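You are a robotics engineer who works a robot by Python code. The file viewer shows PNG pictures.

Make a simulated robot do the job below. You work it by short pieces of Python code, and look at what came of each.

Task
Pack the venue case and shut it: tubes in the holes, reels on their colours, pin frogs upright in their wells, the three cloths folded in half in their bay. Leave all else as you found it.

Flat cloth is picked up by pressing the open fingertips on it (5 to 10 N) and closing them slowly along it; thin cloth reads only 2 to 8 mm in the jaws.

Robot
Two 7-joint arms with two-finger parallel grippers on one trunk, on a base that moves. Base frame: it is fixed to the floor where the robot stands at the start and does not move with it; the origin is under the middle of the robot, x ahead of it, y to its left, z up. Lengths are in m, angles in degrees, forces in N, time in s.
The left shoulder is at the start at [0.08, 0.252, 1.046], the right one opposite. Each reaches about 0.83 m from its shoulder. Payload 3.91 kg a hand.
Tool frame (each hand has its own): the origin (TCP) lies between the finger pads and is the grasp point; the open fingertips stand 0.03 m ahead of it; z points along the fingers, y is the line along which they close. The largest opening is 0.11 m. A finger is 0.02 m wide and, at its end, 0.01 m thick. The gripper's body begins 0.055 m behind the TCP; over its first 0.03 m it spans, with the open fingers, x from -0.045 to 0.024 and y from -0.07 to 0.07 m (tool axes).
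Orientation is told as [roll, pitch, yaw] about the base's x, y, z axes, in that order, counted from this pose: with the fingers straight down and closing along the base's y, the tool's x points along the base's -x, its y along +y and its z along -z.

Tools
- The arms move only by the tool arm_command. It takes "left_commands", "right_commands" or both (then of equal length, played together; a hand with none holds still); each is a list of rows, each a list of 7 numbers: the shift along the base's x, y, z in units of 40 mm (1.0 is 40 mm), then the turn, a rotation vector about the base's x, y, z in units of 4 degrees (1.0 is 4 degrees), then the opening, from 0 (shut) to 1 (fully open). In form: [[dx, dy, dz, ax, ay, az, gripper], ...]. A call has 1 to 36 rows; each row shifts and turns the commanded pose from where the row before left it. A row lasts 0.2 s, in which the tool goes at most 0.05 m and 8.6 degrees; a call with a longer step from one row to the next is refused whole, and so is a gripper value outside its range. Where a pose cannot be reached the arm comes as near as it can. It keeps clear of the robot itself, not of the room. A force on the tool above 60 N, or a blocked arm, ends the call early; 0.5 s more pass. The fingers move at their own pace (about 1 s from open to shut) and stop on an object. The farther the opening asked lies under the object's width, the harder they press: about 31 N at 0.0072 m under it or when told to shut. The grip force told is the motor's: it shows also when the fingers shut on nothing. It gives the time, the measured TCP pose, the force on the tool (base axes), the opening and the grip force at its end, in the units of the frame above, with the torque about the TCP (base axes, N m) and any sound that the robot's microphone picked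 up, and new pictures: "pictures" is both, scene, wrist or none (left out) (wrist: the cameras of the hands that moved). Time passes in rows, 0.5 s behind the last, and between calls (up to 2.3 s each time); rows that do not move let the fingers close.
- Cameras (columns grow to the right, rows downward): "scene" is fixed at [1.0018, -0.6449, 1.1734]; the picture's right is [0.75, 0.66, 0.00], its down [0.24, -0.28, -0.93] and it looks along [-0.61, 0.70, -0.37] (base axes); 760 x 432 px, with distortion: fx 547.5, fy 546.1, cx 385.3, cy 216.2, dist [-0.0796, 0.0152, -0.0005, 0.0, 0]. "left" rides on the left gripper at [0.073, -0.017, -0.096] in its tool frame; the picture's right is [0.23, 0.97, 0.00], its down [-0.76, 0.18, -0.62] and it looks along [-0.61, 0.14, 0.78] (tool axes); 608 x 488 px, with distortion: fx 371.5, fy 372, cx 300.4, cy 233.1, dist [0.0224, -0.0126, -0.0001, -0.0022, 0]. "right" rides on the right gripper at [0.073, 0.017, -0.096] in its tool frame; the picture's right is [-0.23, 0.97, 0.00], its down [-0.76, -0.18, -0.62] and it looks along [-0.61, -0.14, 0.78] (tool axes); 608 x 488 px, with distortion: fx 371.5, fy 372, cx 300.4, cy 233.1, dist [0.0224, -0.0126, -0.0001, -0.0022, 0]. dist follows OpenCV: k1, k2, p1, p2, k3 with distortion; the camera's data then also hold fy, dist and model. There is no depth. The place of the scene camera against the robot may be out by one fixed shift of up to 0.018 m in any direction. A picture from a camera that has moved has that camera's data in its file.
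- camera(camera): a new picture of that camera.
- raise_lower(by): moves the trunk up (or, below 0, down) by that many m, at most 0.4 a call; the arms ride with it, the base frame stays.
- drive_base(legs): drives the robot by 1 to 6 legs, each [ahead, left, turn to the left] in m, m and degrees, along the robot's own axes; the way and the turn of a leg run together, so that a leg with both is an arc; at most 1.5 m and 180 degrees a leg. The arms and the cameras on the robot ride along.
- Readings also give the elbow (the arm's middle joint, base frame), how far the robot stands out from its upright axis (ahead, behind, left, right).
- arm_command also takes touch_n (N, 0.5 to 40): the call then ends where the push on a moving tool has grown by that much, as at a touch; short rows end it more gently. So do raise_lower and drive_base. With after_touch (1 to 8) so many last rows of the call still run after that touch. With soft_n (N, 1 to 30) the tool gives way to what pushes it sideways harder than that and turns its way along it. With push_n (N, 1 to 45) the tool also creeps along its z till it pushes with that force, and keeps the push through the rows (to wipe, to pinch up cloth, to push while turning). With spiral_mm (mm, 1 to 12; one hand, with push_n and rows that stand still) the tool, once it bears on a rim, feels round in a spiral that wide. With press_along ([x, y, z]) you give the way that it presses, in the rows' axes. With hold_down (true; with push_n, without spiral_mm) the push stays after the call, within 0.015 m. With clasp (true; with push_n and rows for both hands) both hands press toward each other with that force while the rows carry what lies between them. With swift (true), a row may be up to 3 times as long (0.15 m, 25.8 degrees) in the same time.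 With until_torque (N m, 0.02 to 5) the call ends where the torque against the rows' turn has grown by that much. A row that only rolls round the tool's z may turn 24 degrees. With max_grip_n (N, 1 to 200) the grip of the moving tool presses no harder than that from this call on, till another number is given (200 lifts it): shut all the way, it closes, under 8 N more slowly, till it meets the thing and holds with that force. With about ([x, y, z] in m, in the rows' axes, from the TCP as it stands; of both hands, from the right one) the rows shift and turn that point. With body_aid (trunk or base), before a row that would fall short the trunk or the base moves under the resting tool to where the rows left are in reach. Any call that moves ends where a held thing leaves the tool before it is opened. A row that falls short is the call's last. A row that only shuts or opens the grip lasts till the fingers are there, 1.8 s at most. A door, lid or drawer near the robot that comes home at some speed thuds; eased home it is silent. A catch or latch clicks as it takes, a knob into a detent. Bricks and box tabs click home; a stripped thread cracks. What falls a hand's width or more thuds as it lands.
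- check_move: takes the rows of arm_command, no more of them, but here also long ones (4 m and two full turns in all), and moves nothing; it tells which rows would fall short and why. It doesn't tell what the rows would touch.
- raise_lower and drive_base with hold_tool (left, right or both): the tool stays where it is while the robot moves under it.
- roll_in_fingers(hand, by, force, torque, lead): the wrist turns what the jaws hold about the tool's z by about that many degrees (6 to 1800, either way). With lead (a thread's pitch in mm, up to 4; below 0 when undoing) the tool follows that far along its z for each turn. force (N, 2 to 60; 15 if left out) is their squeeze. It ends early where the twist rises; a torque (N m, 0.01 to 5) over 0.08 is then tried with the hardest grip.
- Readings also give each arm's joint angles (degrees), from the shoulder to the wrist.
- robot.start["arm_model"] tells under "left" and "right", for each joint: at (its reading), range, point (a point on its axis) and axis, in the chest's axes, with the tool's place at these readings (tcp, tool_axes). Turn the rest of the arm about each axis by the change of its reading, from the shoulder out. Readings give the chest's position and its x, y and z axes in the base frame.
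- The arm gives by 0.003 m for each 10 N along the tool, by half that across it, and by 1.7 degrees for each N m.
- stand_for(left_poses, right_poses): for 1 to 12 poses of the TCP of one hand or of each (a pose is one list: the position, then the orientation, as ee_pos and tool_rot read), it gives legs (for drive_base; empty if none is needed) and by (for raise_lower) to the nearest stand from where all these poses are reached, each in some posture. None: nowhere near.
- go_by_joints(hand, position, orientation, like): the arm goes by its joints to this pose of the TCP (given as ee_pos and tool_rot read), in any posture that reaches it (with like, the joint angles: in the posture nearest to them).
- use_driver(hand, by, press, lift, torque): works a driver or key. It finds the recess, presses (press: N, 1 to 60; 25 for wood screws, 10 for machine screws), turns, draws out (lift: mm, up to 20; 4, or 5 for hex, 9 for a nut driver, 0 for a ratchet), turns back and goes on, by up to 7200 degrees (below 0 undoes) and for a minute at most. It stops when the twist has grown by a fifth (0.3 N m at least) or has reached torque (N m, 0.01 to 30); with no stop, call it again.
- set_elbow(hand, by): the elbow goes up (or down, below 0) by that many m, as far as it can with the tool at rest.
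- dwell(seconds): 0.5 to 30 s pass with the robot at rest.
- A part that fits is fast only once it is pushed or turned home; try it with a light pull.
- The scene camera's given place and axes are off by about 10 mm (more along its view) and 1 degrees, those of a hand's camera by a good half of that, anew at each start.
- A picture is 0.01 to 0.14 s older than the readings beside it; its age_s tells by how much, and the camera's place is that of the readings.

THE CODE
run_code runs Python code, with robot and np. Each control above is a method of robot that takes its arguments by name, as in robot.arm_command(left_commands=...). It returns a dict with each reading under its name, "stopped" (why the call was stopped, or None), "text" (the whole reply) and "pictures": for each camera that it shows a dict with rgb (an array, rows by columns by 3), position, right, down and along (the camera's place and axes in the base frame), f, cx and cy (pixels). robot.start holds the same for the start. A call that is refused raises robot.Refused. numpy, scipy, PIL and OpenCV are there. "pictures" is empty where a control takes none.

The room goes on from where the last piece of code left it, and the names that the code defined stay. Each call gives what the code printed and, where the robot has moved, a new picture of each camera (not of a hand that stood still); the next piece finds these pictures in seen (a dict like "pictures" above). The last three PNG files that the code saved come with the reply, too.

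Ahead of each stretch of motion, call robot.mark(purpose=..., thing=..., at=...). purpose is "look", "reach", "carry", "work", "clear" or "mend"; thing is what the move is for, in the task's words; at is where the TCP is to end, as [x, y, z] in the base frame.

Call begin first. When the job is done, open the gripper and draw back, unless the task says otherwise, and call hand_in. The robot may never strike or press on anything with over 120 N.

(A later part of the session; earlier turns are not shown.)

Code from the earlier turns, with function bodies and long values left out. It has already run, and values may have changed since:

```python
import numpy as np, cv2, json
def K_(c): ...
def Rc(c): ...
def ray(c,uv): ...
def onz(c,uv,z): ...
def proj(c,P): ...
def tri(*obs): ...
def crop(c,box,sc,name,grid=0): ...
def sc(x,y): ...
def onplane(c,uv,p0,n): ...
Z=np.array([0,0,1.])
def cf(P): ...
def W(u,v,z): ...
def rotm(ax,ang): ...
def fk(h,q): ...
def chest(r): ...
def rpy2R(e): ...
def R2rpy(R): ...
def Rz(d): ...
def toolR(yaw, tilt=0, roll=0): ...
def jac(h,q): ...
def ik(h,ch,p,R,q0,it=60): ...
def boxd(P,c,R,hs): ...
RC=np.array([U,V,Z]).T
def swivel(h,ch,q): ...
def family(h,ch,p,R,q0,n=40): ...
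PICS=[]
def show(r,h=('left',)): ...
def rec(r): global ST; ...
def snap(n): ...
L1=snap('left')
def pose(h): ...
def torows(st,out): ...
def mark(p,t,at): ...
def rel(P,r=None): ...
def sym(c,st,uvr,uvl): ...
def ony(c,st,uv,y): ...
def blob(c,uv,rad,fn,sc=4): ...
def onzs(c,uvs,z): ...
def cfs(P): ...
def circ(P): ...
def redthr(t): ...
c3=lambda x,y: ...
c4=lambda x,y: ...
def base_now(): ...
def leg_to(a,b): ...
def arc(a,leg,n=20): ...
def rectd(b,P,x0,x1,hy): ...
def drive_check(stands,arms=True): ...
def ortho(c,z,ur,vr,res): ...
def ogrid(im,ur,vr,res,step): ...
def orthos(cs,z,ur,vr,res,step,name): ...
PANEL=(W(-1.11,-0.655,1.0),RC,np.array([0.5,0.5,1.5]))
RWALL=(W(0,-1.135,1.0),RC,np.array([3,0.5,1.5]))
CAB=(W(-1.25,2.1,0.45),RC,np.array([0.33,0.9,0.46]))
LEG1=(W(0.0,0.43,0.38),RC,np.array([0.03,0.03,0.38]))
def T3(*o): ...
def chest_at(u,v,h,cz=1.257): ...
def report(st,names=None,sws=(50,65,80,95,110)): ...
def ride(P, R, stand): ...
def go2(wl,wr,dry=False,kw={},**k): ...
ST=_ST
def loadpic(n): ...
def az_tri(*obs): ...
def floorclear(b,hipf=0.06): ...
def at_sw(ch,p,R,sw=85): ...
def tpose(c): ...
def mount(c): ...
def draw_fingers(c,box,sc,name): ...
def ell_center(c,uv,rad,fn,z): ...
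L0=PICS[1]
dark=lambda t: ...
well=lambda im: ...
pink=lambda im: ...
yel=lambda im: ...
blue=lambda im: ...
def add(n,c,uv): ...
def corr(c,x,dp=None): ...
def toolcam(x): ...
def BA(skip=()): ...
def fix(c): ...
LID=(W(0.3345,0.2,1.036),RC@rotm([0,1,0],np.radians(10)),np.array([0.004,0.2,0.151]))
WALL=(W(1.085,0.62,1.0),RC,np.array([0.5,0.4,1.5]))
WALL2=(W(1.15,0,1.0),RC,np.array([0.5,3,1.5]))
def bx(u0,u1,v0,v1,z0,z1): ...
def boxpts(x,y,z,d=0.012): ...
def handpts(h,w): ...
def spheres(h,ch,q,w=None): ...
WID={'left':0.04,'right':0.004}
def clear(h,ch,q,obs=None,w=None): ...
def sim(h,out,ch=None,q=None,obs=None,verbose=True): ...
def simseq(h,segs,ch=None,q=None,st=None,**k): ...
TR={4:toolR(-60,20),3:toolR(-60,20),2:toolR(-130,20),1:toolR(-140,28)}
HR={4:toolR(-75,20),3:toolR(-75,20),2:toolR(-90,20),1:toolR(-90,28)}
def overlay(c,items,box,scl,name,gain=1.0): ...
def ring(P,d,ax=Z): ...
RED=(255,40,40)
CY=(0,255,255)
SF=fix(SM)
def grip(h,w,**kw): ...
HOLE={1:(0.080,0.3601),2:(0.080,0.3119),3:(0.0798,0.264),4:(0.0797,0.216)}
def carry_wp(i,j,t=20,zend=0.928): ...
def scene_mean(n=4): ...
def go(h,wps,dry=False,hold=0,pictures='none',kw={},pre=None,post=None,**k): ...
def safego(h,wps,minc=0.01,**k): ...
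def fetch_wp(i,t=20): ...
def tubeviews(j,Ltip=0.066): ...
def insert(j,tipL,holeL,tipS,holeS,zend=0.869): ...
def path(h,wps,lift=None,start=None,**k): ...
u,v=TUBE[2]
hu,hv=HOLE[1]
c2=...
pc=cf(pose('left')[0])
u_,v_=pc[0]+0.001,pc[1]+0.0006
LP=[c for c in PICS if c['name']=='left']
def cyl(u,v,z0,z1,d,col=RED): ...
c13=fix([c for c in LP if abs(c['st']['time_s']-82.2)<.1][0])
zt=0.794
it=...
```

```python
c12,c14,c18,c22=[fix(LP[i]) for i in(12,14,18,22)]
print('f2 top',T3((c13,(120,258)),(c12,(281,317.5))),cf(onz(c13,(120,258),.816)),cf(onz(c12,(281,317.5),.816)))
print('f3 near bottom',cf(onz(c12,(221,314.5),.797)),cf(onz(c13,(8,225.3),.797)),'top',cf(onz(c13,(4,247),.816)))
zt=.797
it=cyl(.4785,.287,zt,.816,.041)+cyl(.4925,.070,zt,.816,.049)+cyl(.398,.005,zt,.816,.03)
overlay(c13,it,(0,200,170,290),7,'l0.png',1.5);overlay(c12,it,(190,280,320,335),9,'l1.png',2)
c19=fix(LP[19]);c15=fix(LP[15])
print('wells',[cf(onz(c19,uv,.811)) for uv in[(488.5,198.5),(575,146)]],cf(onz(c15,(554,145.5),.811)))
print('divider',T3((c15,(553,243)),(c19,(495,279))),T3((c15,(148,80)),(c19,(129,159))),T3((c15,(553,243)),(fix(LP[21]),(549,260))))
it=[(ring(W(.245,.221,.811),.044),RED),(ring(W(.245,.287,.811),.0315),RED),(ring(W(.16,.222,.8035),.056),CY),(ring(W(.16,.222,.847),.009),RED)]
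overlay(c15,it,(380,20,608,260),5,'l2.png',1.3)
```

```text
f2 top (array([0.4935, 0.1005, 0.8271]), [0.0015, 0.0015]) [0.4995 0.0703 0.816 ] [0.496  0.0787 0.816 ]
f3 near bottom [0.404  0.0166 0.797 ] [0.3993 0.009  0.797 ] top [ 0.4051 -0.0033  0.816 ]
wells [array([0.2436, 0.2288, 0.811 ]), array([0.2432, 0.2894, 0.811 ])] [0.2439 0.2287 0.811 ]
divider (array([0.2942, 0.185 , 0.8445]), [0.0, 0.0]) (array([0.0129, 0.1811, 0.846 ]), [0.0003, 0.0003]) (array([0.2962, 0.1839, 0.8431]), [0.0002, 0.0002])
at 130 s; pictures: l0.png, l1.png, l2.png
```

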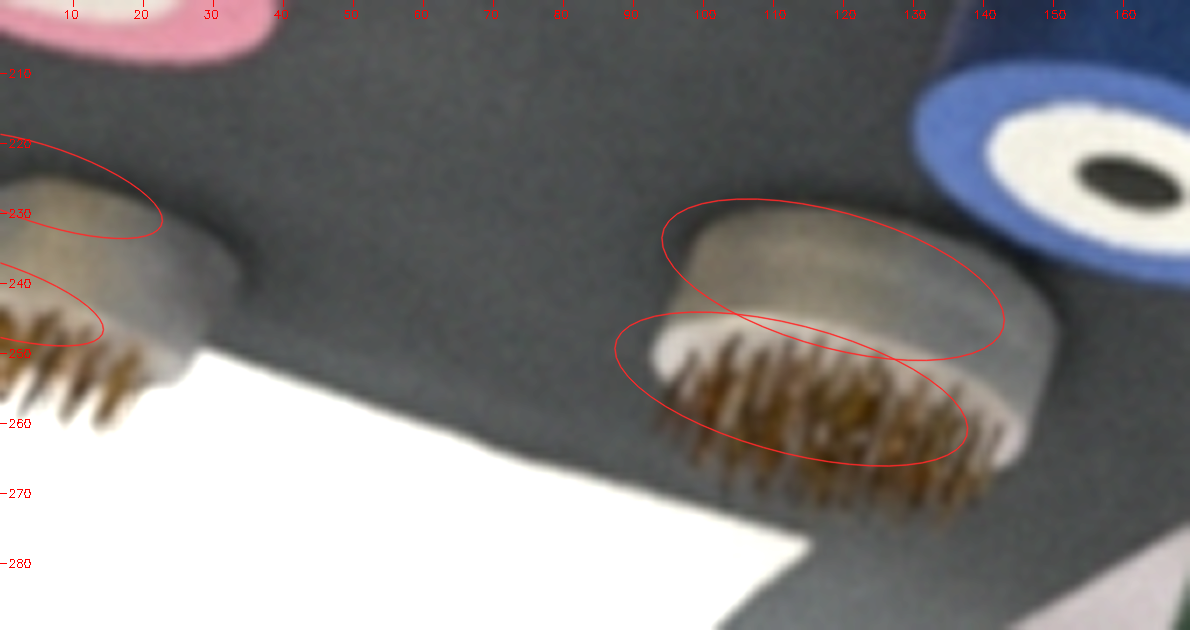

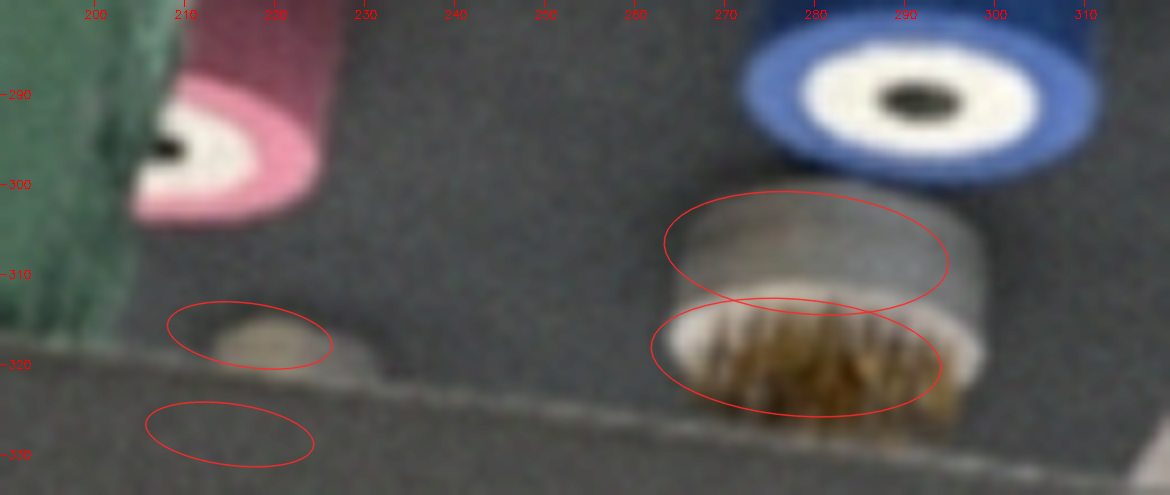

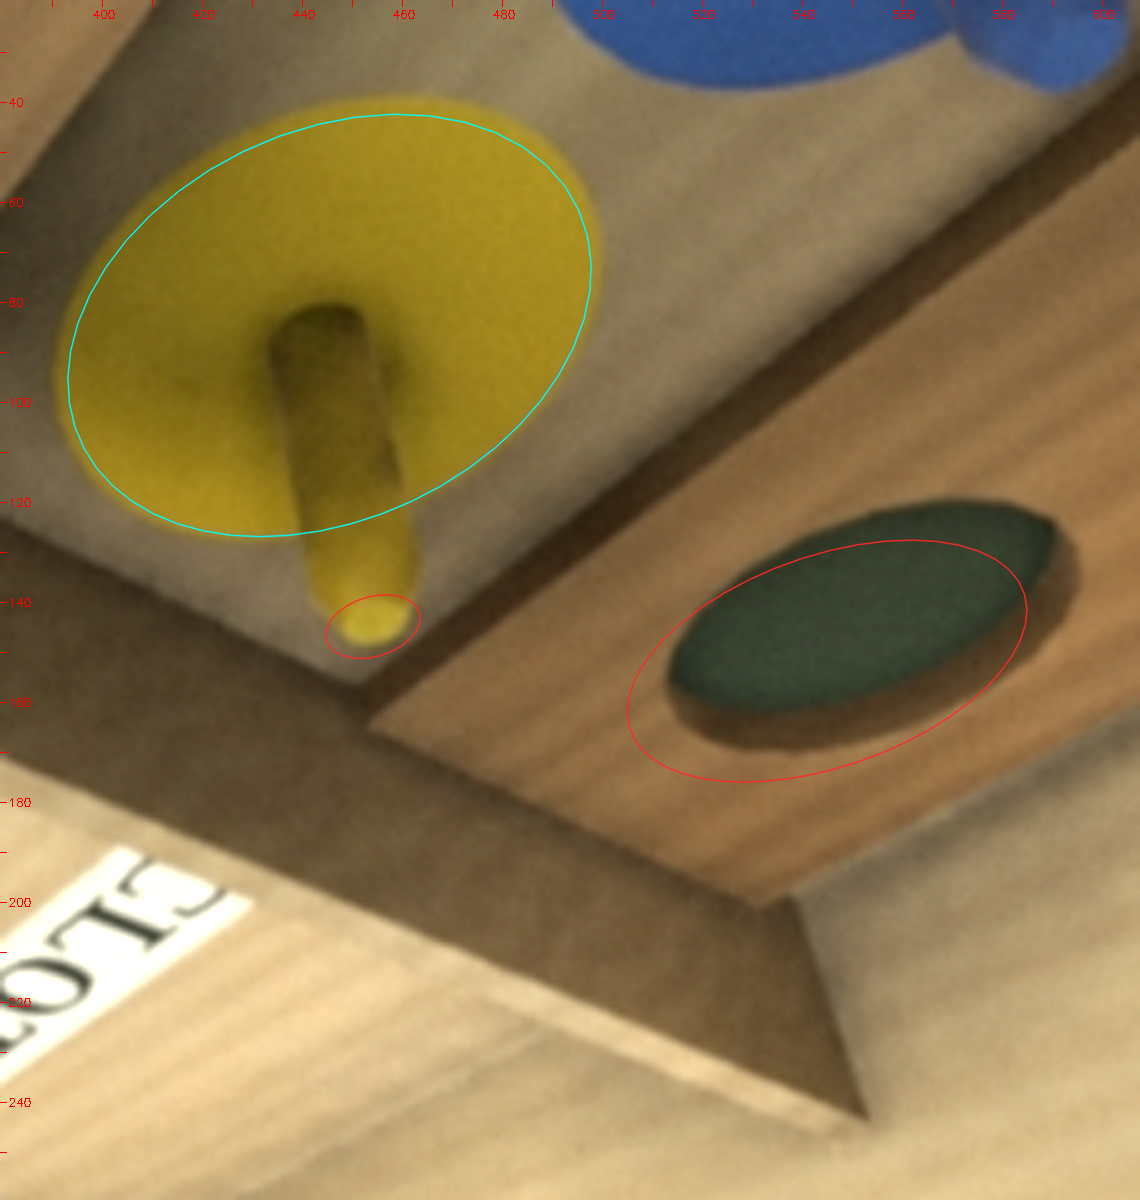

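```python
ZT=0.797
REEL={'y':(0.3932,0.2655),'p':(0.3898,0.1425),'b':(0.4952,0.1882)};PEG={'p':(0.160,0.3557),'b':(0.160,0.2888),'y':(0.160,0.2225)}
FROG={'m':(0.4785,0.287),'l':(0.497,0.075),'s':(0.405,0.0)};WELL={'l':(0.2445,0.3535),'s':(0.2437,0.2893),'m':(0.244,0.2285)}
def gp(uv,z,R,along=0.022,xo=0.0):
    # TCP that puts the pad point (xo,0,along) on the given spot
    return W(uv[0],uv[1],z)-R@np.array([xo,0,along])
def armcl(S,p,R,sw=87):
    Wc=p-0.19*R[:,2];d=np.linalg.norm(Wc-S);a,b=0.334,0.3087
    if d>0.632 or d<0.225: return None
    n=(Wc-S)/d;x=(d*d+a*a-b*b)/(2*d);r=np.sqrt(max(a*a-x*x,0));up=Z-n*n[2];up/=np.linalg.norm(up);out=np.cross(up,n)
    E=S+n*x+r*(np.cos(np.radians(sw))*up+np.sin(np.radians(sw))*out)
    P=np.vstack([S+np.outer(np.linspace(0,1,8),E-S),Wc+np.outer([0.26,0.21,0.16,0.12,0.08,0],(E-Wc)/b)]);rad=np.r_[[0.055]*7,0.06,0.047,0.045,0.055,0.058,0.056,0.046]
    return min((boxd(P,*o)-rad).min() for o in(LID,WALL,WALL2))
JOB={'yreel':[(gp(REEL['y'],.818,toolR(-170,12)),toolR(-170,12))],'preel':[(gp(REEL['p'],.818,toolR(-170,12)),toolR(-170,12))],'breel':[(gp(REEL['b'],.818,toolR(-100,12)),toolR(-100,12))],
 'fm':[(gp(FROG['m'],.812,toolR(-95,25)),toolR(-95,25))],'fl':[(gp(FROG['l'],.812,toolR(-95,25)),toolR(-95,25))],'fs':[(gp(FROG['s'],.812,toolR(-130,25)),toolR(-130,25))],
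 'ypeg':[(gp(PEG['y'],z,toolR(-80,12)),toolR(-80,12)) for z in(.825,.88)],'bpeg':[(gp(PEG['b'],z,toolR(-80,12)),toolR(-80,12)) for z in(.825,.88)],'ppeg':[(gp(PEG['p'],z,toolR(-90,12)),toolR(-90,12)) for z in(.825,.92)],
 'wm':[(gp(WELL['m'],z,toolR(-40,25)),toolR(-40,25)) for z in(.82,.88)],'ws':[(gp(WELL['s'],z,toolR(-20,25)),toolR(-20,25)) for z in(.82,.90)],'wl':[(gp(WELL['l'],z,toolR(50,25)),toolR(50,25)) for z in(.82,.92)]}
us=np.arange(0.0,0.37,0.04);vs=np.arange(0.92,0.55,-0.04)
def mp(n):
    rows=[]
    for v in vs:
        o=''
        for u in us:
            cl=[armcl(W(u,v,1.15),p,R) for p,R in JOB[n]];o+='   .' if None in cl else '%4.0f'%(1000*min(cl))
        rows.append(o)
    return rows
for grp in(('yreel','ypeg','breel','bpeg'),('preel','ppeg','fm','wm'),('fl','wl','fs','ws')):
    print('     '+' | '.join('%-40s'%n for n in grp));print('     '+' | '.join(''.join('%4.0f'%(100*u) for u in us) for n in grp))
    M=[mp(n) for n in grp]
    for i,v in enumerate(vs): print('%.2f '%v+' | '.join(m[i] for m in M))
```

```text
yreel                                    | ypeg                                     | breel                                    | bpeg                                    
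        0   4   8  12  16  20  24  28  32  36 |    0   4   8  12  16  20  24  28  32  36 |    0   4   8  12  16  20  24  28  32  36 |    0   4   8  12  16  20  24  28  32  36
0.92    .   .   .   .   .   .   .   .   .   . |    .   .   .   .   .   .   .   .   .   . |    .   .   .   .   .   .   .   .   .   . |  119 110  99  90  81  74  69  66  64   .
0.88    .   .   .   .   .   .   .   .  38  49 |    .   . 109  97  86  78  72   .   .   . |    .   .   .   .   .   .   .   .   .   . |  105  93  82  72  63  53  44  38  33  32
0.84    .   .   .   .   .  18  35  48  21  -6 |  109  94  80  67  57  47  36  29  24  24 |    .   .   .   .   .   .   .   .   .   . |   92  80  69  56  44  33  23  16  11   7
0.80    .   .   .  -4  21  37  48  14 -16 -42 |   90  74  60  46  31  17   6  -3  -8 -11 |    .   .   .   .   .   .   .  35  13 -22 |   82  70  55  41  27  16   6  -1  -9 -16
0.76    .   .  -7  18  34  48  19 -14 -43 -70 |   74  59  42  24   7  -6 -16 -26 -31 -31 |    .   .   .   .   .  36  33   7 -29 -61 |   74  59  42  27  13   1 -11 -24 -34 -42
0.72    . -16  10  27  43  32  -3 -35 -65 -92 |   62  45  24   5 -11 -25 -31 -37 -42 -45 |    .   .   .   .  36  35  14 -23 -58 -90 |   68  49  31  14   0 -17 -33 -47 -44 -42
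0.68  -30  -3  18  34  48  16 -19 -53 -83-110 |   53  30   8 -11 -27 -34 -42 -48 -49 -46 |    .   .   9  36  36  27  -9 -45 -80-112 |   61  41  21   4 -15 -36 -45 -41 -39 -38
0.64  -20   4  23  38  43   5 -32 -66 -97-125 |   43  18  -5 -24 -35 -44 -48 -45 -42 -40 |    . -10  32  36  35  14 -25 -62 -97-129 |   56  34  13  -7 -32 -45 -40 -38 -37 -37
0.60  -15   7  25  40  37  -2 -40 -76-109-138 |   35   8 -15 -31 -44 -49 -43 -40 -38 -37 |    .  10  36  36  32   3 -36 -74-109-143 |   53  29   6 -20 -47 -40 -37 -37 -39 -40
0.56  -13   8  25  41  36  -4 -44 -82-117-148 |   29   0 -24 -39 -47 -43 -39 -37 -37 -38 |  -16  19  36  36  30  -3 -42 -81-118-153 |   53  26   1 -32 -41 -37 -37 -40 -44 -47
     preel                                    | ppeg                                     | fm                                       | wm                                      
        0   4   8  12  16  20  24  28  32  36 |    0   4   8  12  16  20  24  28  32  36 |    0   4   8  12  16  20  24  28  32  36 |    0   4   8  12  16  20  24  28  32  36
0.92    .   .   .   .   .   .   .   .   .   . |  112 104  97  90  82  73  66  60  56  53 |    .   .   .   .   .  53  51  29  -7 -39 |    .   .   .   .   .   .   .   .   .   .
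0.88    .   .   .   .   .   .   .   .   .   . |  105  97  89  79  69  60  52  45  40  35 |    .   .   .   .  53  51  30  -7 -41 -71 |    .  92  79  68  57  47  39  33  30   .
0.84    .   .   .   .   .   .   .   .   .   . |   99  91  80  68  57  47  38  28  20  14 |    .   .   .  53  53  42   4 -32 -65 -96 |   84  71  58  44  32  22  13   6   2  -1
0.80    .   .   .   .   .   .   .   .   .   . |   95  85  71  58  46  34  21  10   1  -5 |    .   .  53  53  49  23 -15 -51 -85-116 |   70  55  40  26  14   3  -5 -17 -26 -32
0.76    .   .   .   .   .   .   .   .   .  45 |   91  78  63  49  35  19   4  -8 -17 -24 |    .  53  53  53  45  10 -29 -65-100-131 |   58  41  25  11  -1 -15 -29 -40 -44 -40
0.72    .   .   .   .   .  -2  32  45  26  -2 |   88  73  57  41  22   3 -13 -25 -33 -36 |   47  53  53  53  41   1 -37 -75-111-144 |   47  30  13  -0 -18 -34 -45 -38 -37 -40
0.68    .   .   . -37   6  34  46  18 -12 -39 |   87  69  51  32   9 -12 -28 -36 -36 -35 |   53  53  53  53  38  -2 -42 -81-118-153 |   38  20   4 -14 -34 -43 -36 -41 -44 -47
0.64    .   . -40   0  31  45  21 -11 -40 -67 |   86  67  47  22  -4 -27 -37 -36 -38 -40 |   53  53  53  53  40  -0 -41 -82-121-159 |   32  13  -4 -28 -45 -37 -43 -47 -49 -51
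0.60    . -48 -14  20  39  34  -1 -33 -63 -89 |   88  67   .   .   .   .   . -41 -47 -47 |   53  53  53  53  44   6 -35 -77-120-161 |   27   7 -14 -38 -37 -43 -48 -51 -52 -53
0.56  -49 -34   2  21  31  18 -18 -51 -81-108 |   91   .   .   .   .   .   .   . -47 -41 |   52  53  53  53  48  19 -23 -66-112-157 |   25   4 -21 -45 -40 -48 -52 -53 -53 -52
     fl                                       | wl                                       | fs                                       | ws                                      
        0   4   8  12  16  20  24  28  32  36 |    0   4   8  12  16  20  24  28  32  36 |    0   4   8  12  16  20  24  28  32  36 |    0   4   8  12  16  20  24  28  32  36
0.92    .   .   .   .   .   .   .   .   .   . |    .   .   .   .   .   .   .   .   .   . |    .   .   .   .   .   .   .   .   .   . |    . 108  98  88  79  73  68  65   .   .
0.88    .   .   .   .   .   .   .   .   .   . |    .  86  72  60  50  40  31  25  23   . |    .   .   .   .   .   .   .   .   .   . |  101  89  77  68  59  49  40  34  30  29
0.84    .   .   .   .   .   .   .   .   .   . |   77  64  52  38  25  14   4  -3  -8 -11 |    .   .   .   .   .   .   .   .   .   . |   86  74  63  51  38  27  18  11   6   3
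0.80    .   .   .   .   .   .   .   .   .   . |   63  49  34  19   6  -5 -14 -20 -26 -32 |    .   .   .   .   .   .   .   .   .   . |   76  63  49  34  21  10   0  -7 -14 -20
0.76    .   .   .   .   .   .   .   .   .  25 |   52  35  19   4  -9 -18 -27 -38 -38 -41 |    .   .   .   .   .   .   .   .   .   . |   67  52  36  20   6  -5 -15 -28 -38 -45
0.72    .   .   .   .   .   .   .  30   3 -31 |   41  24   7  -8 -20 -31 -40 -43 -47 -51 |    .   .   .   .   .   .   .   .   .   . |   60  42  24   8  -6 -20 -36 -44 -40 -38
0.68    .   .   .   .   .  42  30   1 -35 -67 |   33  14  -3 -17 -30 -39 -45 -51 -55 -57 |    .   .   .   .   .   .   .   .   .   . |   53  33  14  -3 -19 -39 -42 -37 -34 -35
0.64    .   .   . -18  35  32  10 -27 -62 -94 |   27   7 -11 -25 -40 -46 -52 -57 -58 -56 |    .   .   .   .   .   . -14  19  28  -4 |   47  26   6 -12 -35 -41 -36 -36 -37 -37
0.60    .   . -35  17  37  25 -11 -48 -83-115 |   22   2 -16 -32 -43 -52 -58 -56 -55 -54 |    .   .   .   . -58 -20   8  19 -14 -43 |   44  21  -1 -23 -44 -36 -37 -38 -37 -36
0.56    . -48  -8  23  33  13 -26 -63 -99-131 |   20  -2 -21 -40 -49 -57 -56 -54 -54 -54 |    .   .   . -53 -34 -11   6 -12 -44 -72 |   43  18  -6 -35 -38 -37 -38 -37 -35 -37
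at 130 s; pictures: none, as the robot has not moved
```

```python
SY=(-0.04,0.81,-76)
Pm,Rm=ride(W(0.40,0.545,0.96),toolR(-125,15),SY);print(cf(Pm))
p=cf(pose('left')[0])
wp=[(W(p[0],p[1]+0.006,0.935),),(Pm,Rm,0.6)]
mark('clear','tubes',Pm)
r=safego('left',wp,pre=0.03,blend=0.025)
WID['left']=0.066
legs=drive_check([(-0.115,0.7235,-61.4),SY])
```

```text
[0.2335 0.4738 0.96  ]
sim ok True lid,case,tab,wall,other [0.05  0.017 0.072 0.199 0.112] at [7 0 0 2 0] of 8 q [116.  91. -92. 134.  91. -74.  -6.] sw 89
9 rows every row is in reach
stopped None t 132.7
left case [0.2344 0.474  0.96  ] rot [0.0, -15.4, -101.7] F [0.0, 0.0, -0.2] T [-0.01, -0.01, 0.01] w 0.0665 g 0.1
   q [110.4, 91.7, -86.5, 133.9, 90.7, -73.5, -6.6] elbow [0.2958 0.8269 1.15  ]
base [-0.2591  0.6193] -61.4 chest [0.1999, 0.2284, 1.1589] out [0.47, 0.29, 0.65, 0.58]
  + left joints allow a turn about the tool's z of [160.0, -170.0]
  + stops so far 3
[-0.023  0.176  0.   ] ivy,leg,edge [0.286 0.286 0.179]  left [0.05  0.065 0.138 0.078 0.235] right [0.391 0.168 0.23  0.641 0.227]
[ -0.053   0.102 -14.6  ] ivy,leg,edge [0.299 0.299 0.201]  left [ 0.125  0.168  0.149 -0.024  0.367] right [0.391 0.168 0.23  0.641 0.289]
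at 133 s; pictures: scene, left
```

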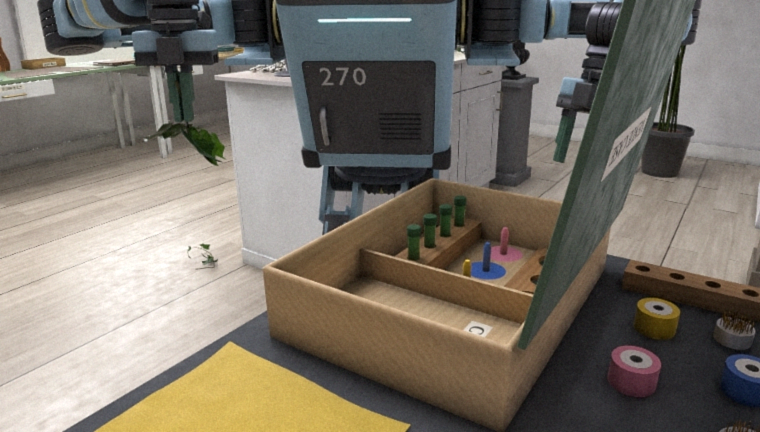

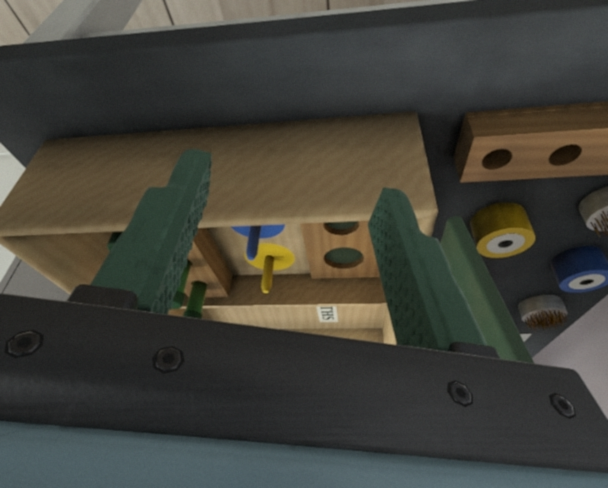

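```python
print('shutter foot',[cf(onz(fix(L0),uv,0)) for uv in[(335,174),(438,181)]],[cf(onz(fix(L1),uv,0)) for uv in[(284,166),(435,167)]])
print('shutter far edge',az_tri((c13,(270,325)),(c14,(266,310)),(c12,(346,320)),(fix(LP[10]),(258,315))),az_tri((c13,(274,260)),(c18,(303,310)),(fix(LP[10]),(285,310)),(fix(LP[11]),(344,290))))
def best(picks,places,label):
    res=[]
    for u in np.arange(0.08,0.22,0.02):
      for v in np.arange(0.62,0.90,0.02):
        S=W(u,v,1.15);f=lambda L:(lambda cl:-1 if None in cl else min(cl))([armcl(S,p,R) for p,R in L])
        a=max((f(L),k) for k,L in picks.items());b=max((f(L),k) for k,L in places.items())
        t=0.585-u-0.334-0.06
        res.append((min(a[0],b[0],t),u,v,a,b))
    res.sort(key=lambda x:-x[0])
    for x in res[:3]: print(label,'%.3f S=(%.2f,%.2f)'%x[:3],'%.3f'%x[3][0],x[3][1],'%.3f'%x[4][0],x[4][1])
def opts(uv,zs,yaws,t): return {(y,t):[(gp(uv,z,toolR(y,t)),toolR(y,t)) for z in zs] for y in yaws}
for t in(15,20):
    best(opts(REEL['y'],(.818,.87),(-170,-150,-130),t),opts(PEG['y'],(.825,.88),(-60,),t),'yellow')
    best(opts(REEL['b'],(.818,.87),(-110,-95),t),opts(PEG['b'],(.825,.88),(-60,),t),'blue')
best(opts(REEL['p'],(.818,.87),(-170,-150),14),opts(PEG['p'],(.825,.92),(-80,),14),'pink')
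best(opts(FROG['m'],(.812,.87),(-95,-80),25),opts(WELL['m'],(.82,.88),(-40,),25),'fm')
best(opts(FROG['l'],(.812,.87),(-110,-95),25),opts(WELL['l'],(.82,.92),(50,),25),'fl')
```

```text
shutter foot [array([0.6154, 0.5901, 0.    ]), array([0.6189, 0.9555, 0.    ])] [array([0.6069, 0.4361, 0.    ]), array([0.6181, 0.9522, 0.    ])]
shutter far edge (array([0.5097, 0.326 ]), array([-0.0082, -0.0046, -0.0131,  0.0256])) (array([0.596, 0.212]), array([-0.0015,  0.0008,  0.0001,  0.0006]))
yellow 0.027 S=(0.16,0.80) 0.027 (-150, 15) 0.040 (-60, 15)
yellow 0.026 S=(0.16,0.78) 0.033 (-150, 15) 0.026 (-60, 15)
yellow 0.025 S=(0.14,0.78) 0.025 (-150, 15) 0.035 (-60, 15)
blue 0.026 S=(0.10,0.70) 0.028 (-95, 15) 0.026 (-60, 15)
blue 0.024 S=(0.08,0.66) 0.031 (-95, 15) 0.024 (-60, 15)
blue 0.023 S=(0.12,0.72) 0.035 (-95, 15) 0.023 (-60, 15)
yellow 0.038 S=(0.14,0.78) 0.038 (-150, 20) 0.038 (-60, 20)
yellow 0.034 S=(0.12,0.76) 0.034 (-150, 20) 0.035 (-60, 20)
yellow 0.032 S=(0.14,0.80) 0.032 (-150, 20) 0.049 (-60, 20)
blue 0.037 S=(0.12,0.74) 0.037 (-95, 20) 0.037 (-60, 20)
blue 0.037 S=(0.14,0.76) 0.037 (-95, 20) 0.037 (-60, 20)
blue 0.035 S=(0.08,0.68) 0.035 (-95, 20) 0.037 (-60, 20)
pink 0.017 S=(0.14,0.66) 0.019 (-150, 14) 0.017 (-80, 14)
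pink 0.014 S=(0.12,0.64) 0.014 (-150, 14) 0.024 (-80, 14)
pink 0.011 S=(0.16,0.68) 0.021 (-150, 14) 0.011 (-80, 14)
fm 0.055 S=(0.12,0.86) 0.055 (-80, 25) 0.056 (-40, 25)
fm 0.051 S=(0.10,0.84) 0.053 (-80, 25) 0.051 (-40, 25)
fm 0.051 S=(0.14,0.88) 0.057 (-80, 25) 0.063 (-40, 25)
fl -0.025 S=(0.12,0.64) -0.018 (-95, 25) -0.025 (50, 25)
fl -0.026 S=(0.10,0.62) -0.026 (-95, 25) -0.021 (50, 25)
fl -0.028 S=(0.12,0.62) 0.003 (-95, 25) -0.028 (50, 25)
at 133 s; pictures: none, as the robot has not moved
```

```python
WALL=(W(1.09,0.59,1.0),RC,np.array([0.5,0.38,1.5]))
TAB=(W(0.27,-0.075,0.782),RC,np.array([0.312,0.535,0.015]))
INN=[bx(0.056,0.104,0.184,0.39,0.8,0.833),bx(0.07,0.09,0.205,0.371,0.8,0.882),bx(0.01,0.295,0.178,0.184,0.8,0.846),bx(0.21,0.28,0.184,0.39,0.8,0.811)]
CW=[bx(0.002,0.010,0.002,0.398,0.79,0.889),bx(0.295,0.304,0.002,0.398,0.79,0.889),bx(0.002,0.304,0.002,0.010,0.79,0.889),bx(0.002,0.304,0.390,0.398,0.79,0.889)]
RACK=bx(0.333,0.513,0.352,0.394,0.79,0.824)
OBS=(LID,CW,[TAB,RACK],[WALL,WALL2],INN,[PANEL,RWALL,CAB,LEG1])
Q1=(-0.125,0.717,-70)
legs=drive_check([Q1])
mark('reach','reels',W(0.34,0.50,0.96))
r=rec(robot.drive_base(legs=legs));show(r,('left',));L20=snap('left')
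```

```text
[-0.034  0.163 -8.6  ] ivy,leg,edge [0.282 0.289 0.179]  left [0.046 0.063 0.126 0.075 0.133 0.235] right [0.47  0.232 0.263 0.726 0.268 0.227]
stopped None t 140.3
left case [0.3373 0.4972 0.9598] rot [0.1, -15.2, -110.4] F [0.1, 0.0, 0.1] T [-0.01, 0.0, 0.0] w 0.0665 g 0.1
   q [110.4, 91.6, -86.4, 134.0, 90.6, -73.7, -6.4] elbow [0.4507 0.8361 1.1501]
base [-0.1262  0.7171] -70.4 chest [0.3092, 0.3389, 1.1589] out [0.47, 0.29, 0.65, 0.58]
  + stops so far 3
at 140 s; pictures: scene, right, left
```

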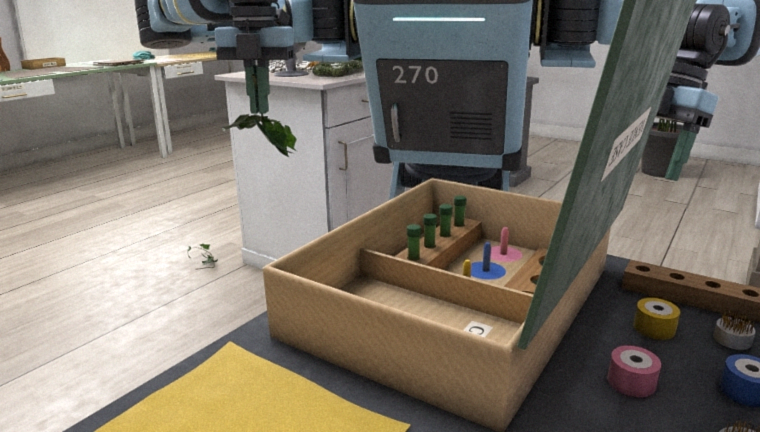

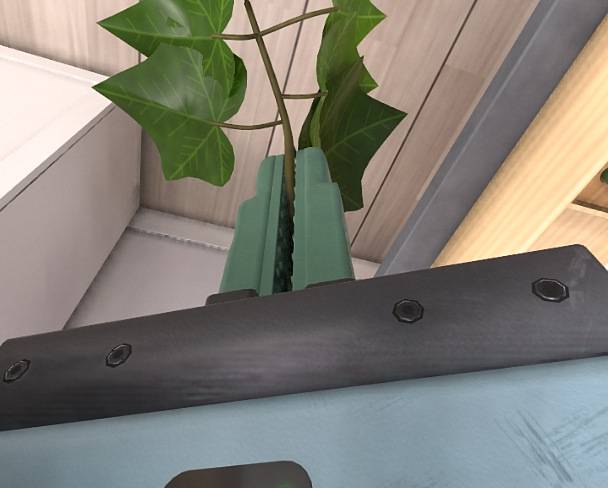

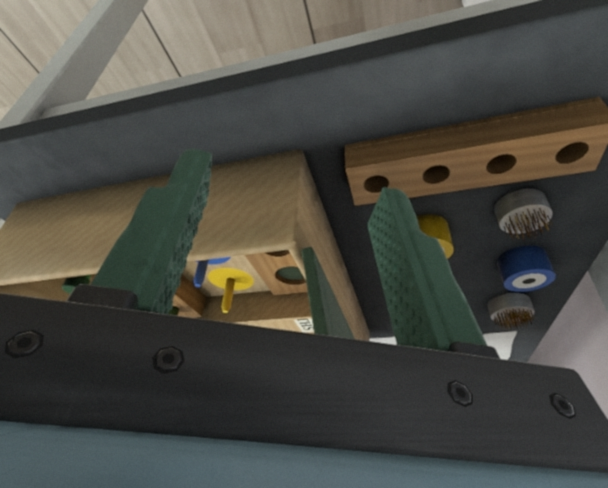

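```python
def rp(uv,z,yaw,t,g=None): R=toolR(yaw,t);return (gp(uv,z,R,0.03,0.002),R,g)
ya=[(W(0.425,0.43,0.945),toolR(-140,20)),(W(0.425,0.31,0.905),toolR(-150,20)),rp(REEL['y'],0.848,-150,20)]
yb=[rp(REEL['y'],0.813,-150,20)]
yc=[(W(0.425,0.32,0.915),toolR(-150,20)),(W(0.42,0.44,0.955),toolR(-130,20)),(W(0.33,0.485,0.965),toolR(-90,20)),(W(0.21,0.43,0.965),toolR(-65,20)),rp((0.162,0.25),0.925,-62,20),rp(PEG['y'],0.872,-62,20)]
yd=[rp(PEG['y'],0.8215,-62,20,0.53)]
q,st=simseq('left',[ya,yb,yc,yd],blend=0.03)
ba=[rp(PEG['y'],0.89,-62,20),(W(0.20,0.40,0.945),toolR(-68,20)),(W(0.33,0.48,0.945),toolR(-85,20)),(W(0.45,0.42,0.935),toolR(-95,20)),(W(0.49,0.25,0.905),toolR(-98,20),0.6),rp(REEL['b'],0.848,-98,20)]
bb=[rp(REEL['b'],0.813,-98,20)]
bc=[(W(0.49,0.25,0.915),toolR(-98,20)),(W(0.45,0.42,0.955),toolR(-95,20)),(W(0.33,0.485,0.965),toolR(-85,20)),(W(0.21,0.43,0.965),toolR(-68,20)),rp((0.162,0.31),0.925,-65,20),rp(PEG['b'],0.872,-65,20)]
bd=[rp(PEG['b'],0.8215,-65,20,0.53)]
q,st=simseq('left',[ba,bb,bc,bd],q=q,st=st,blend=0.03)
```

```text
sim ok True lid,case,tab,wall,other [0.039 0.058 0.044 0.048 0.091 0.326] at [9 9 7 5 9 0] of 10 q [105.  50. -89.  71. 104. -71. -63.] sw 88
sim ok True lid,case,tab,wall,other [0.041 0.058 0.013 0.074 0.082 0.352] at [0 0 2 0 2 2] of 3 q [101.  49. -90.  68. 104. -68. -66.] sw 86
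sim ok False lid,case,tab,wall,other [-0.004  0.042  0.03   0.05   0.021  0.211] at [22 16  0  3 22 22] of 23 q [107.  27. -91.  99.  62. -83.  83.] sw 92
sim ok True lid,case,tab,wall,other [-0.005  0.054  0.022  0.18   0.009  0.166] at [0 2 2 0 1 2] of 3 q [103.  26. -94.  96.  57. -79.  83.] sw 91
sim ok True lid,case,tab,wall,other [-0.004  0.02   0.043  0.015  0.008  0.185] at [ 0  5  0 20  0  0] of 21 q [106.  38. -88.  43.  97. -63. -26.] sw 88
sim ok True lid,case,tab,wall,other [0.06  0.122 0.013 0.015 0.143 0.407] at [2 2 2 0 2 2] of 3 q [102.  36. -88.  38.  98. -60. -29.] sw 88
sim ok False lid,case,tab,wall,other [0.016 0.039 0.03  0.016 0.02  0.186] at [19 15  0  0 19 19] of 20 q [108.  35. -94. 115.  61. -84.  88.] sw 90
sim ok True lid,case,tab,wall,other [0.014 0.008 0.022 0.148 0.011 0.151] at [2 2 2 0 2 2] of 3 q [104.  34. -98. 112.  55. -80.  89.] sw 89
at 140 s; pictures: none, as the robot has not moved
```

```python
ch=chest(ST);S=ch[0]+ch[1]@[.02,.252,0];print(cf(S))
p,R,_=rp(PEG['y'],0.872,-62,20);q,ok=ik('left',ch,p,R,np.array([107,27,-91,99,62,-83,83.]));Sp=spheres('left',ch,q)
d=boxd(Sp[:,:3],*LID)-Sp[:,3];print(d[:21].round(3));print(cfs(Sp[:21,:3]).round(3));print(armcl(S,p,R),armcl(S,p,R,92))
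```

```text
[0.1304 0.7431 1.1502]
[ 0.351  0.304  0.257  0.211  0.166  0.121  0.079  0.036  0.004 -0.004  0.008  0.017  0.031  0.045  0.059  0.074  0.092  0.144  0.163  0.15   0.2  ]
[[0.13  0.743 1.15 ]
 [0.162 0.708 1.144]
 [0.193 0.673 1.137]
 [0.225 0.637 1.13 ]
 [0.257 0.602 1.124]
 [0.288 0.567 1.117]
 [0.32  0.532 1.111]
 [0.351 0.496 1.104]
 [0.34  0.45  1.097]
 [0.316 0.432 1.095]
 [0.292 0.414 1.093]
 [0.272 0.399 1.092]
 [0.252 0.384 1.09 ]
 [0.237 0.372 1.089]
 [0.221 0.36  1.087]
 [0.205 0.348 1.086]
 [0.189 0.336 1.085]
 [0.157 0.311 1.082]
 [0.126 0.287 1.079]
 [0.135 0.269 1.023]
 [0.091 0.319 0.973]]
0.020513020776643118 0.02161550344610709
at 140 s; pictures: none, as the robot has not moved
```

```python
def armcl(S,p,R,sw=89):
    Wc=p-0.19*R[:,2];d=np.linalg.norm(Wc-S);a,b=0.334,0.3087
    if d>0.632 or d<0.225: return None
    n=(Wc-S)/d;x=(d*d+a*a-b*b)/(2*d);r=np.sqrt(max(a*a-x*x,0));up=Z-n*n[2];up/=np.linalg.norm(up);out=np.cross(up,n)
    e=np.cos(np.radians(sw))*up+np.sin(np.radians(sw))*out;E=S+n*x+r*e
    f=(E-Wc)/b;o=e-f*(e@f);o/=np.linalg.norm(o);f=f*np.cos(0.0975)+o*np.sin(0.0975)
    P=np.vstack([S+np.outer(np.linspace(0,1,8),E-S),Wc+np.outer([0.27,0.24,0.21,0.16,0.12,0.08,0],f)]);rad=np.r_[[0.055]*7,0.06,0.047,0.045,0.042,0.055,0.058,0.056,0.046]
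    return min((boxd(P,*o)-rad).min() for o in(LID,WALL,WALL2))
ba=[(W(0.44,0.43,0.94),toolR(-100,20)),(W(0.485,0.25,0.905),toolR(-86,20)),rp(REEL['b'],0.848,-86,20)]
bb=[rp(REEL['b'],0.813,-86,20)]
for yw in(-60,-50,-40):
  bc=[(W(0.485,0.25,0.915),toolR(-86,20)),(W(0.45,0.42,0.955),toolR(-86,20)),(W(0.33,0.48,0.965),toolR(-78,20)),(W(0.21,0.43,0.965),toolR(yw-8,20)),rp((0.162,0.31),0.925,yw,20),rp(PEG['b'],0.872,yw,20)]
  bd=[rp(PEG['b'],0.823,yw,20,0.52)]
  print(yw);q,st=simseq('left',[ba,bb,bc,bd],blend=0.03)
p,R,_=rp(PEG['b'],0.823,-50,20);Sp=spheres('left',ch,ik('left',ch,p,R,q)[0],0.057)
for o in CW+INN:
    d=boxd(Sp[:,:3],*o)-Sp[:,3];print(d.argmin(),d.min().round(4),end='; ')
```

```text
-60
sim ok True lid,case,tab,wall,other [0.043 0.081 0.048 0.025 0.147 0.327] at [ 4  1 10 10  1  0] of 11 q [105.  40. -88.  48.  90. -62.  -8.] sw 89
sim ok True lid,case,tab,wall,other [0.057 0.117 0.013 0.025 0.139 0.41 ] at [2 2 2 0 2 2] of 3 q [102.  38. -88.  45.  90. -58. -10.] sw 88
sim ok False lid,case,tab,wall,other [0.017 0.039 0.03  0.027 0.021 0.189] at [19 15  0  0 19 19] of 20 q [107.  34. -93. 115.  60. -87.  93.] sw 91
sim ok True lid,case,tab,wall,other [0.015 0.011 0.023 0.153 0.013 0.149] at [2 2 2 0 2 2] of 3 q [103.  33. -96. 112.  55. -83.  94.] sw 91
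-50
sim ok True lid,case,tab,wall,other [0.043 0.081 0.048 0.025 0.147 0.327] at [ 4  1 10 10  1  0] of 11 q [105.  40. -88.  48.  90. -62.  -8.] sw 89
sim ok True lid,case,tab,wall,other [0.057 0.117 0.013 0.025 0.139 0.41 ] at [2 2 2 0 2 2] of 3 q [102.  38. -88.  45.  90. -58. -10.] sw 88
sim ok False lid,case,tab,wall,other [0.014 0.039 0.03  0.027 0.024 0.194] at [19 15  0  0 19 19] of 20 q [107.  31. -93. 113.  61. -90. 103.] sw 91
sim ok True lid,case,tab,wall,other [0.014 0.016 0.023 0.162 0.013 0.147] at [0 2 2 0 2 2] of 3 q [103.  31. -96. 110.  56. -86. 103.] sw 91
-40
sim ok True lid,case,tab,wall,other [0.043 0.081 0.048 0.025 0.147 0.327] at [ 4  1 10 10  1  0] of 11 q [105.  40. -88.  48.  90. -62.  -8.] sw 89
sim ok True lid,case,tab,wall,other [0.057 0.117 0.013 0.025 0.139 0.41 ] at [2 2 2 0 2 2] of 3 q [102.  38. -88.  45.  90. -58. -10.] sw 88
sim ok False lid,case,tab,wall,other [0.009 0.039 0.03  0.027 0.028 0.195] at [20 16  0  0 20 20] of 21 q [107.  29. -93. 111.  62. -94. 112.] sw 92
sim ok True lid,case,tab,wall,other [0.009 0.015 0.023 0.171 0.013 0.148] at [0 2 2 0 2 2] of 3 q [103.  29. -96. 108.  57. -90. 113.] sw 91
20 0.0463; 54 0.0862; 26 0.2371; 20 0.0159; 372 0.0143; 78 0.013; 278 0.0711; 170 0.0206;
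at 140 s; pictures: none, as the robot has not moved
```

```python
mark('reach','reels',rp(REEL['b'],0.813,-86,20)[0])
r=safego('left',ba,blend=0.03)
c=fix(snap('left'))
it=cyl(*REEL['b'],ZT,.826,.049)+[(ring(W(*REEL['b'],.826),.012),CY)]+cyl(*FROG['l'],ZT,.816,.049)+cyl(*FROG['s'],ZT,.816,.029)+cyl(*REEL['p'],ZT,.826,.049)
overlay(c,it,(0,20,460,340),3,'l0.png',1.4)
```

```text
sim ok True lid,case,tab,wall,other [0.043 0.081 0.048 0.025 0.147 0.327] at [ 4  1 10 10  1  0] of 11 q [105.  40. -88.  48.  90. -62.  -8.] sw 89
11 rows every row is in reach
stopped None t 143.0
left case [0.494  0.1963 0.878 ] rot [-0.1, -20.1, -77.3] F [-0.1, 0.3, -0.1] T [-0.03, -0.03, 0.01] w 0.0665 g 0.1
   q [104.7, 40.1, -86.6, 48.5, 89.1, -62.0, -7.9] elbow [0.4016 0.5541 1.1017]
base [-0.126   0.7172] -70.4 chest [0.3088, 0.3387, 1.1594] out [0.73, 0.28, 0.51, 0.58]
  + left joints allow a turn about the tool's z of [160.0, -180.0]
  + stops so far 3
at 143 s; pictures: scene, left, l0.png
```

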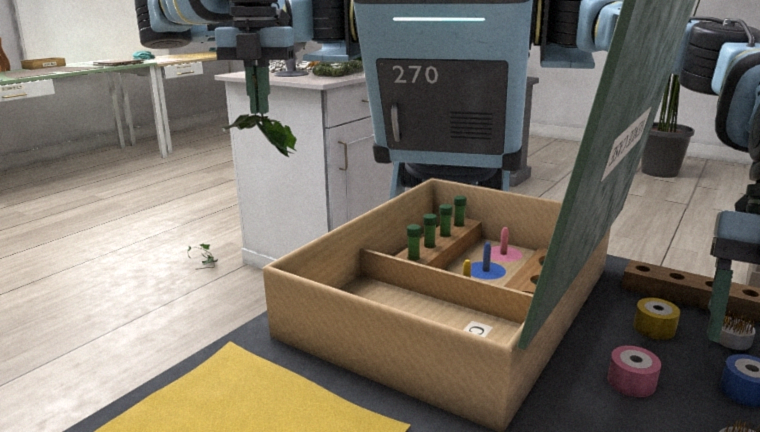

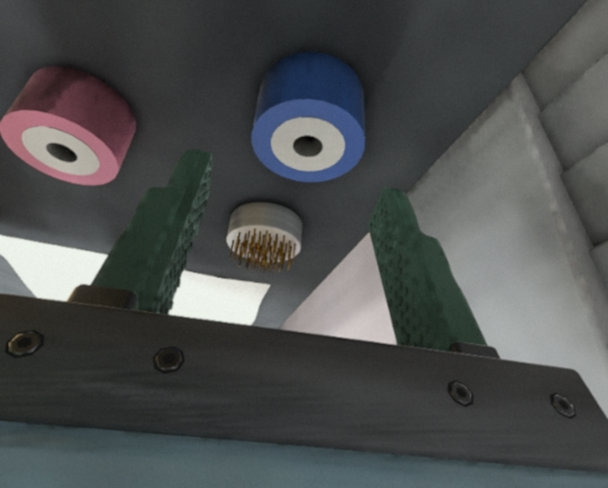

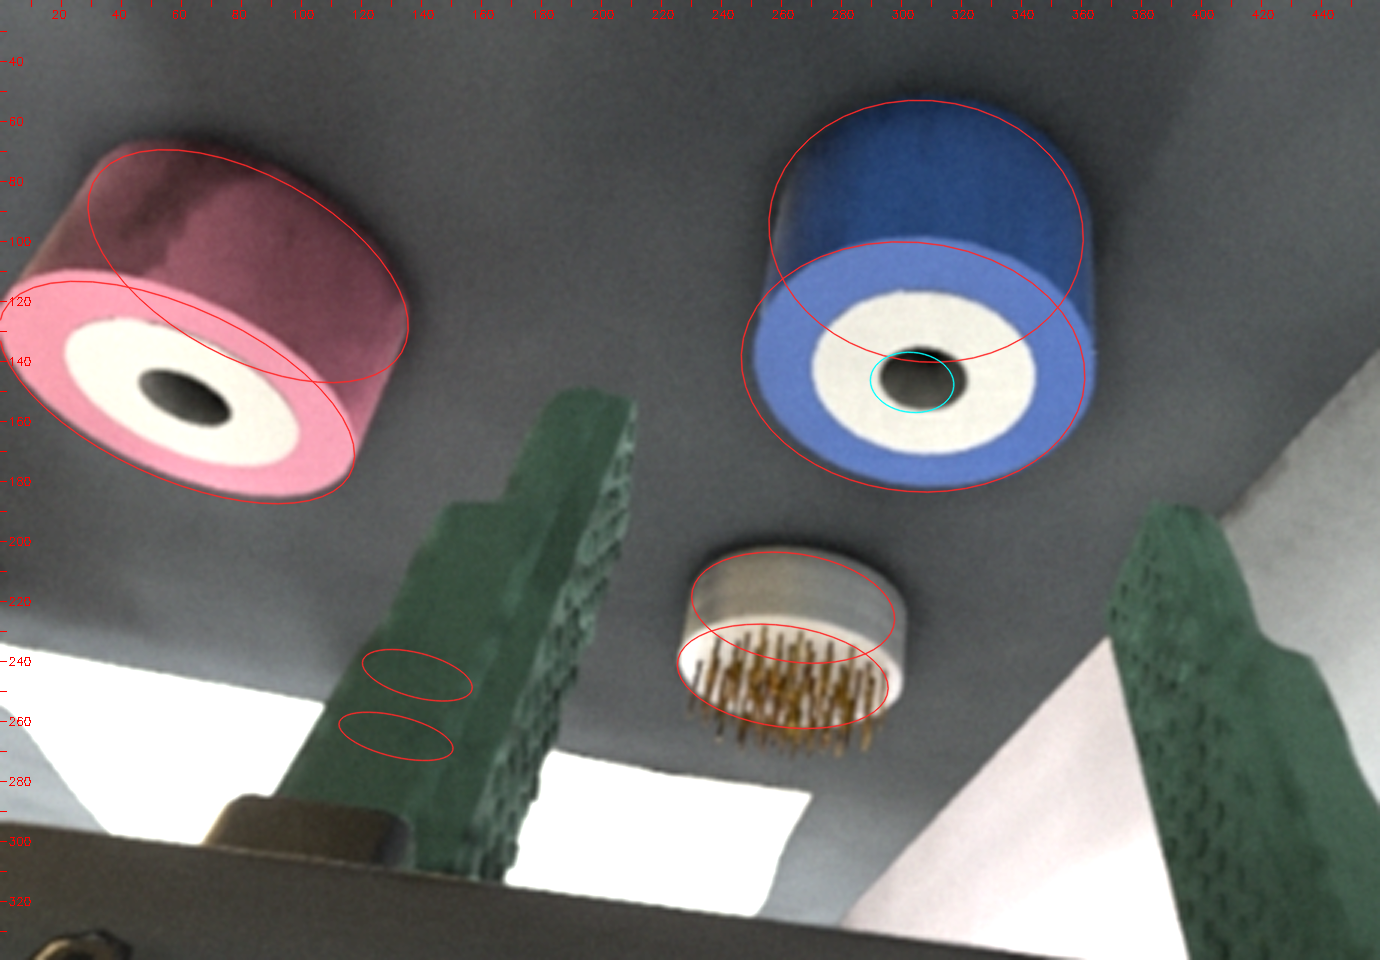

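```python
cb=c
REEL['b']=tuple(cf(onz(c,(307,145.3),.826))[:2]);REEL['p']=tuple(cf(onz(c,(61.5,152),.826))[:2]);print(REEL)
r=go('left',[rp(REEL['b'],0.813,-86,20)],vmax=0.02,post=0.043)
c=fix(snap('left'))
def hole_in_tool(c,uv,ztop=0.826):
    p,R=tpose(c);P=onz(c,uv,ztop);return R.T@(P-p)
overlay(c,cyl(*REEL['b'],ZT,.826,.049)+[(ring(W(*REEL['b'],.826),.012),CY)],(160,80,440,320),4,'l0.png',1.3)
```

```text
{'y': (0.3932, 0.2655), 'p': (np.float64(0.3901950750129982), np.float64(0.1446365912105483)), 'b': (np.float64(0.4962560543480886), np.float64(0.18986660170854225))}
stopped None t 144.6
left case [0.4959 0.1986 0.8418] rot [0.2, -20.0, -77.8] F [0.3, -0.5, 0.7] T [0.0, 0.02, 0.01] w 0.0475 g 15.5
   q [101.0, 38.5, -85.8, 45.1, 88.8, -58.8, -10.5] elbow [0.3941 0.5501 1.083 ]
base [-0.126   0.7172] -70.4 chest [0.3088, 0.3388, 1.1594] out [0.73, 0.28, 0.5, 0.58]
  + left joints allow a turn about the tool's z of [160.0, -180.0]
  + stops so far 3
at 145 s; pictures: scene, left, l0.png
```

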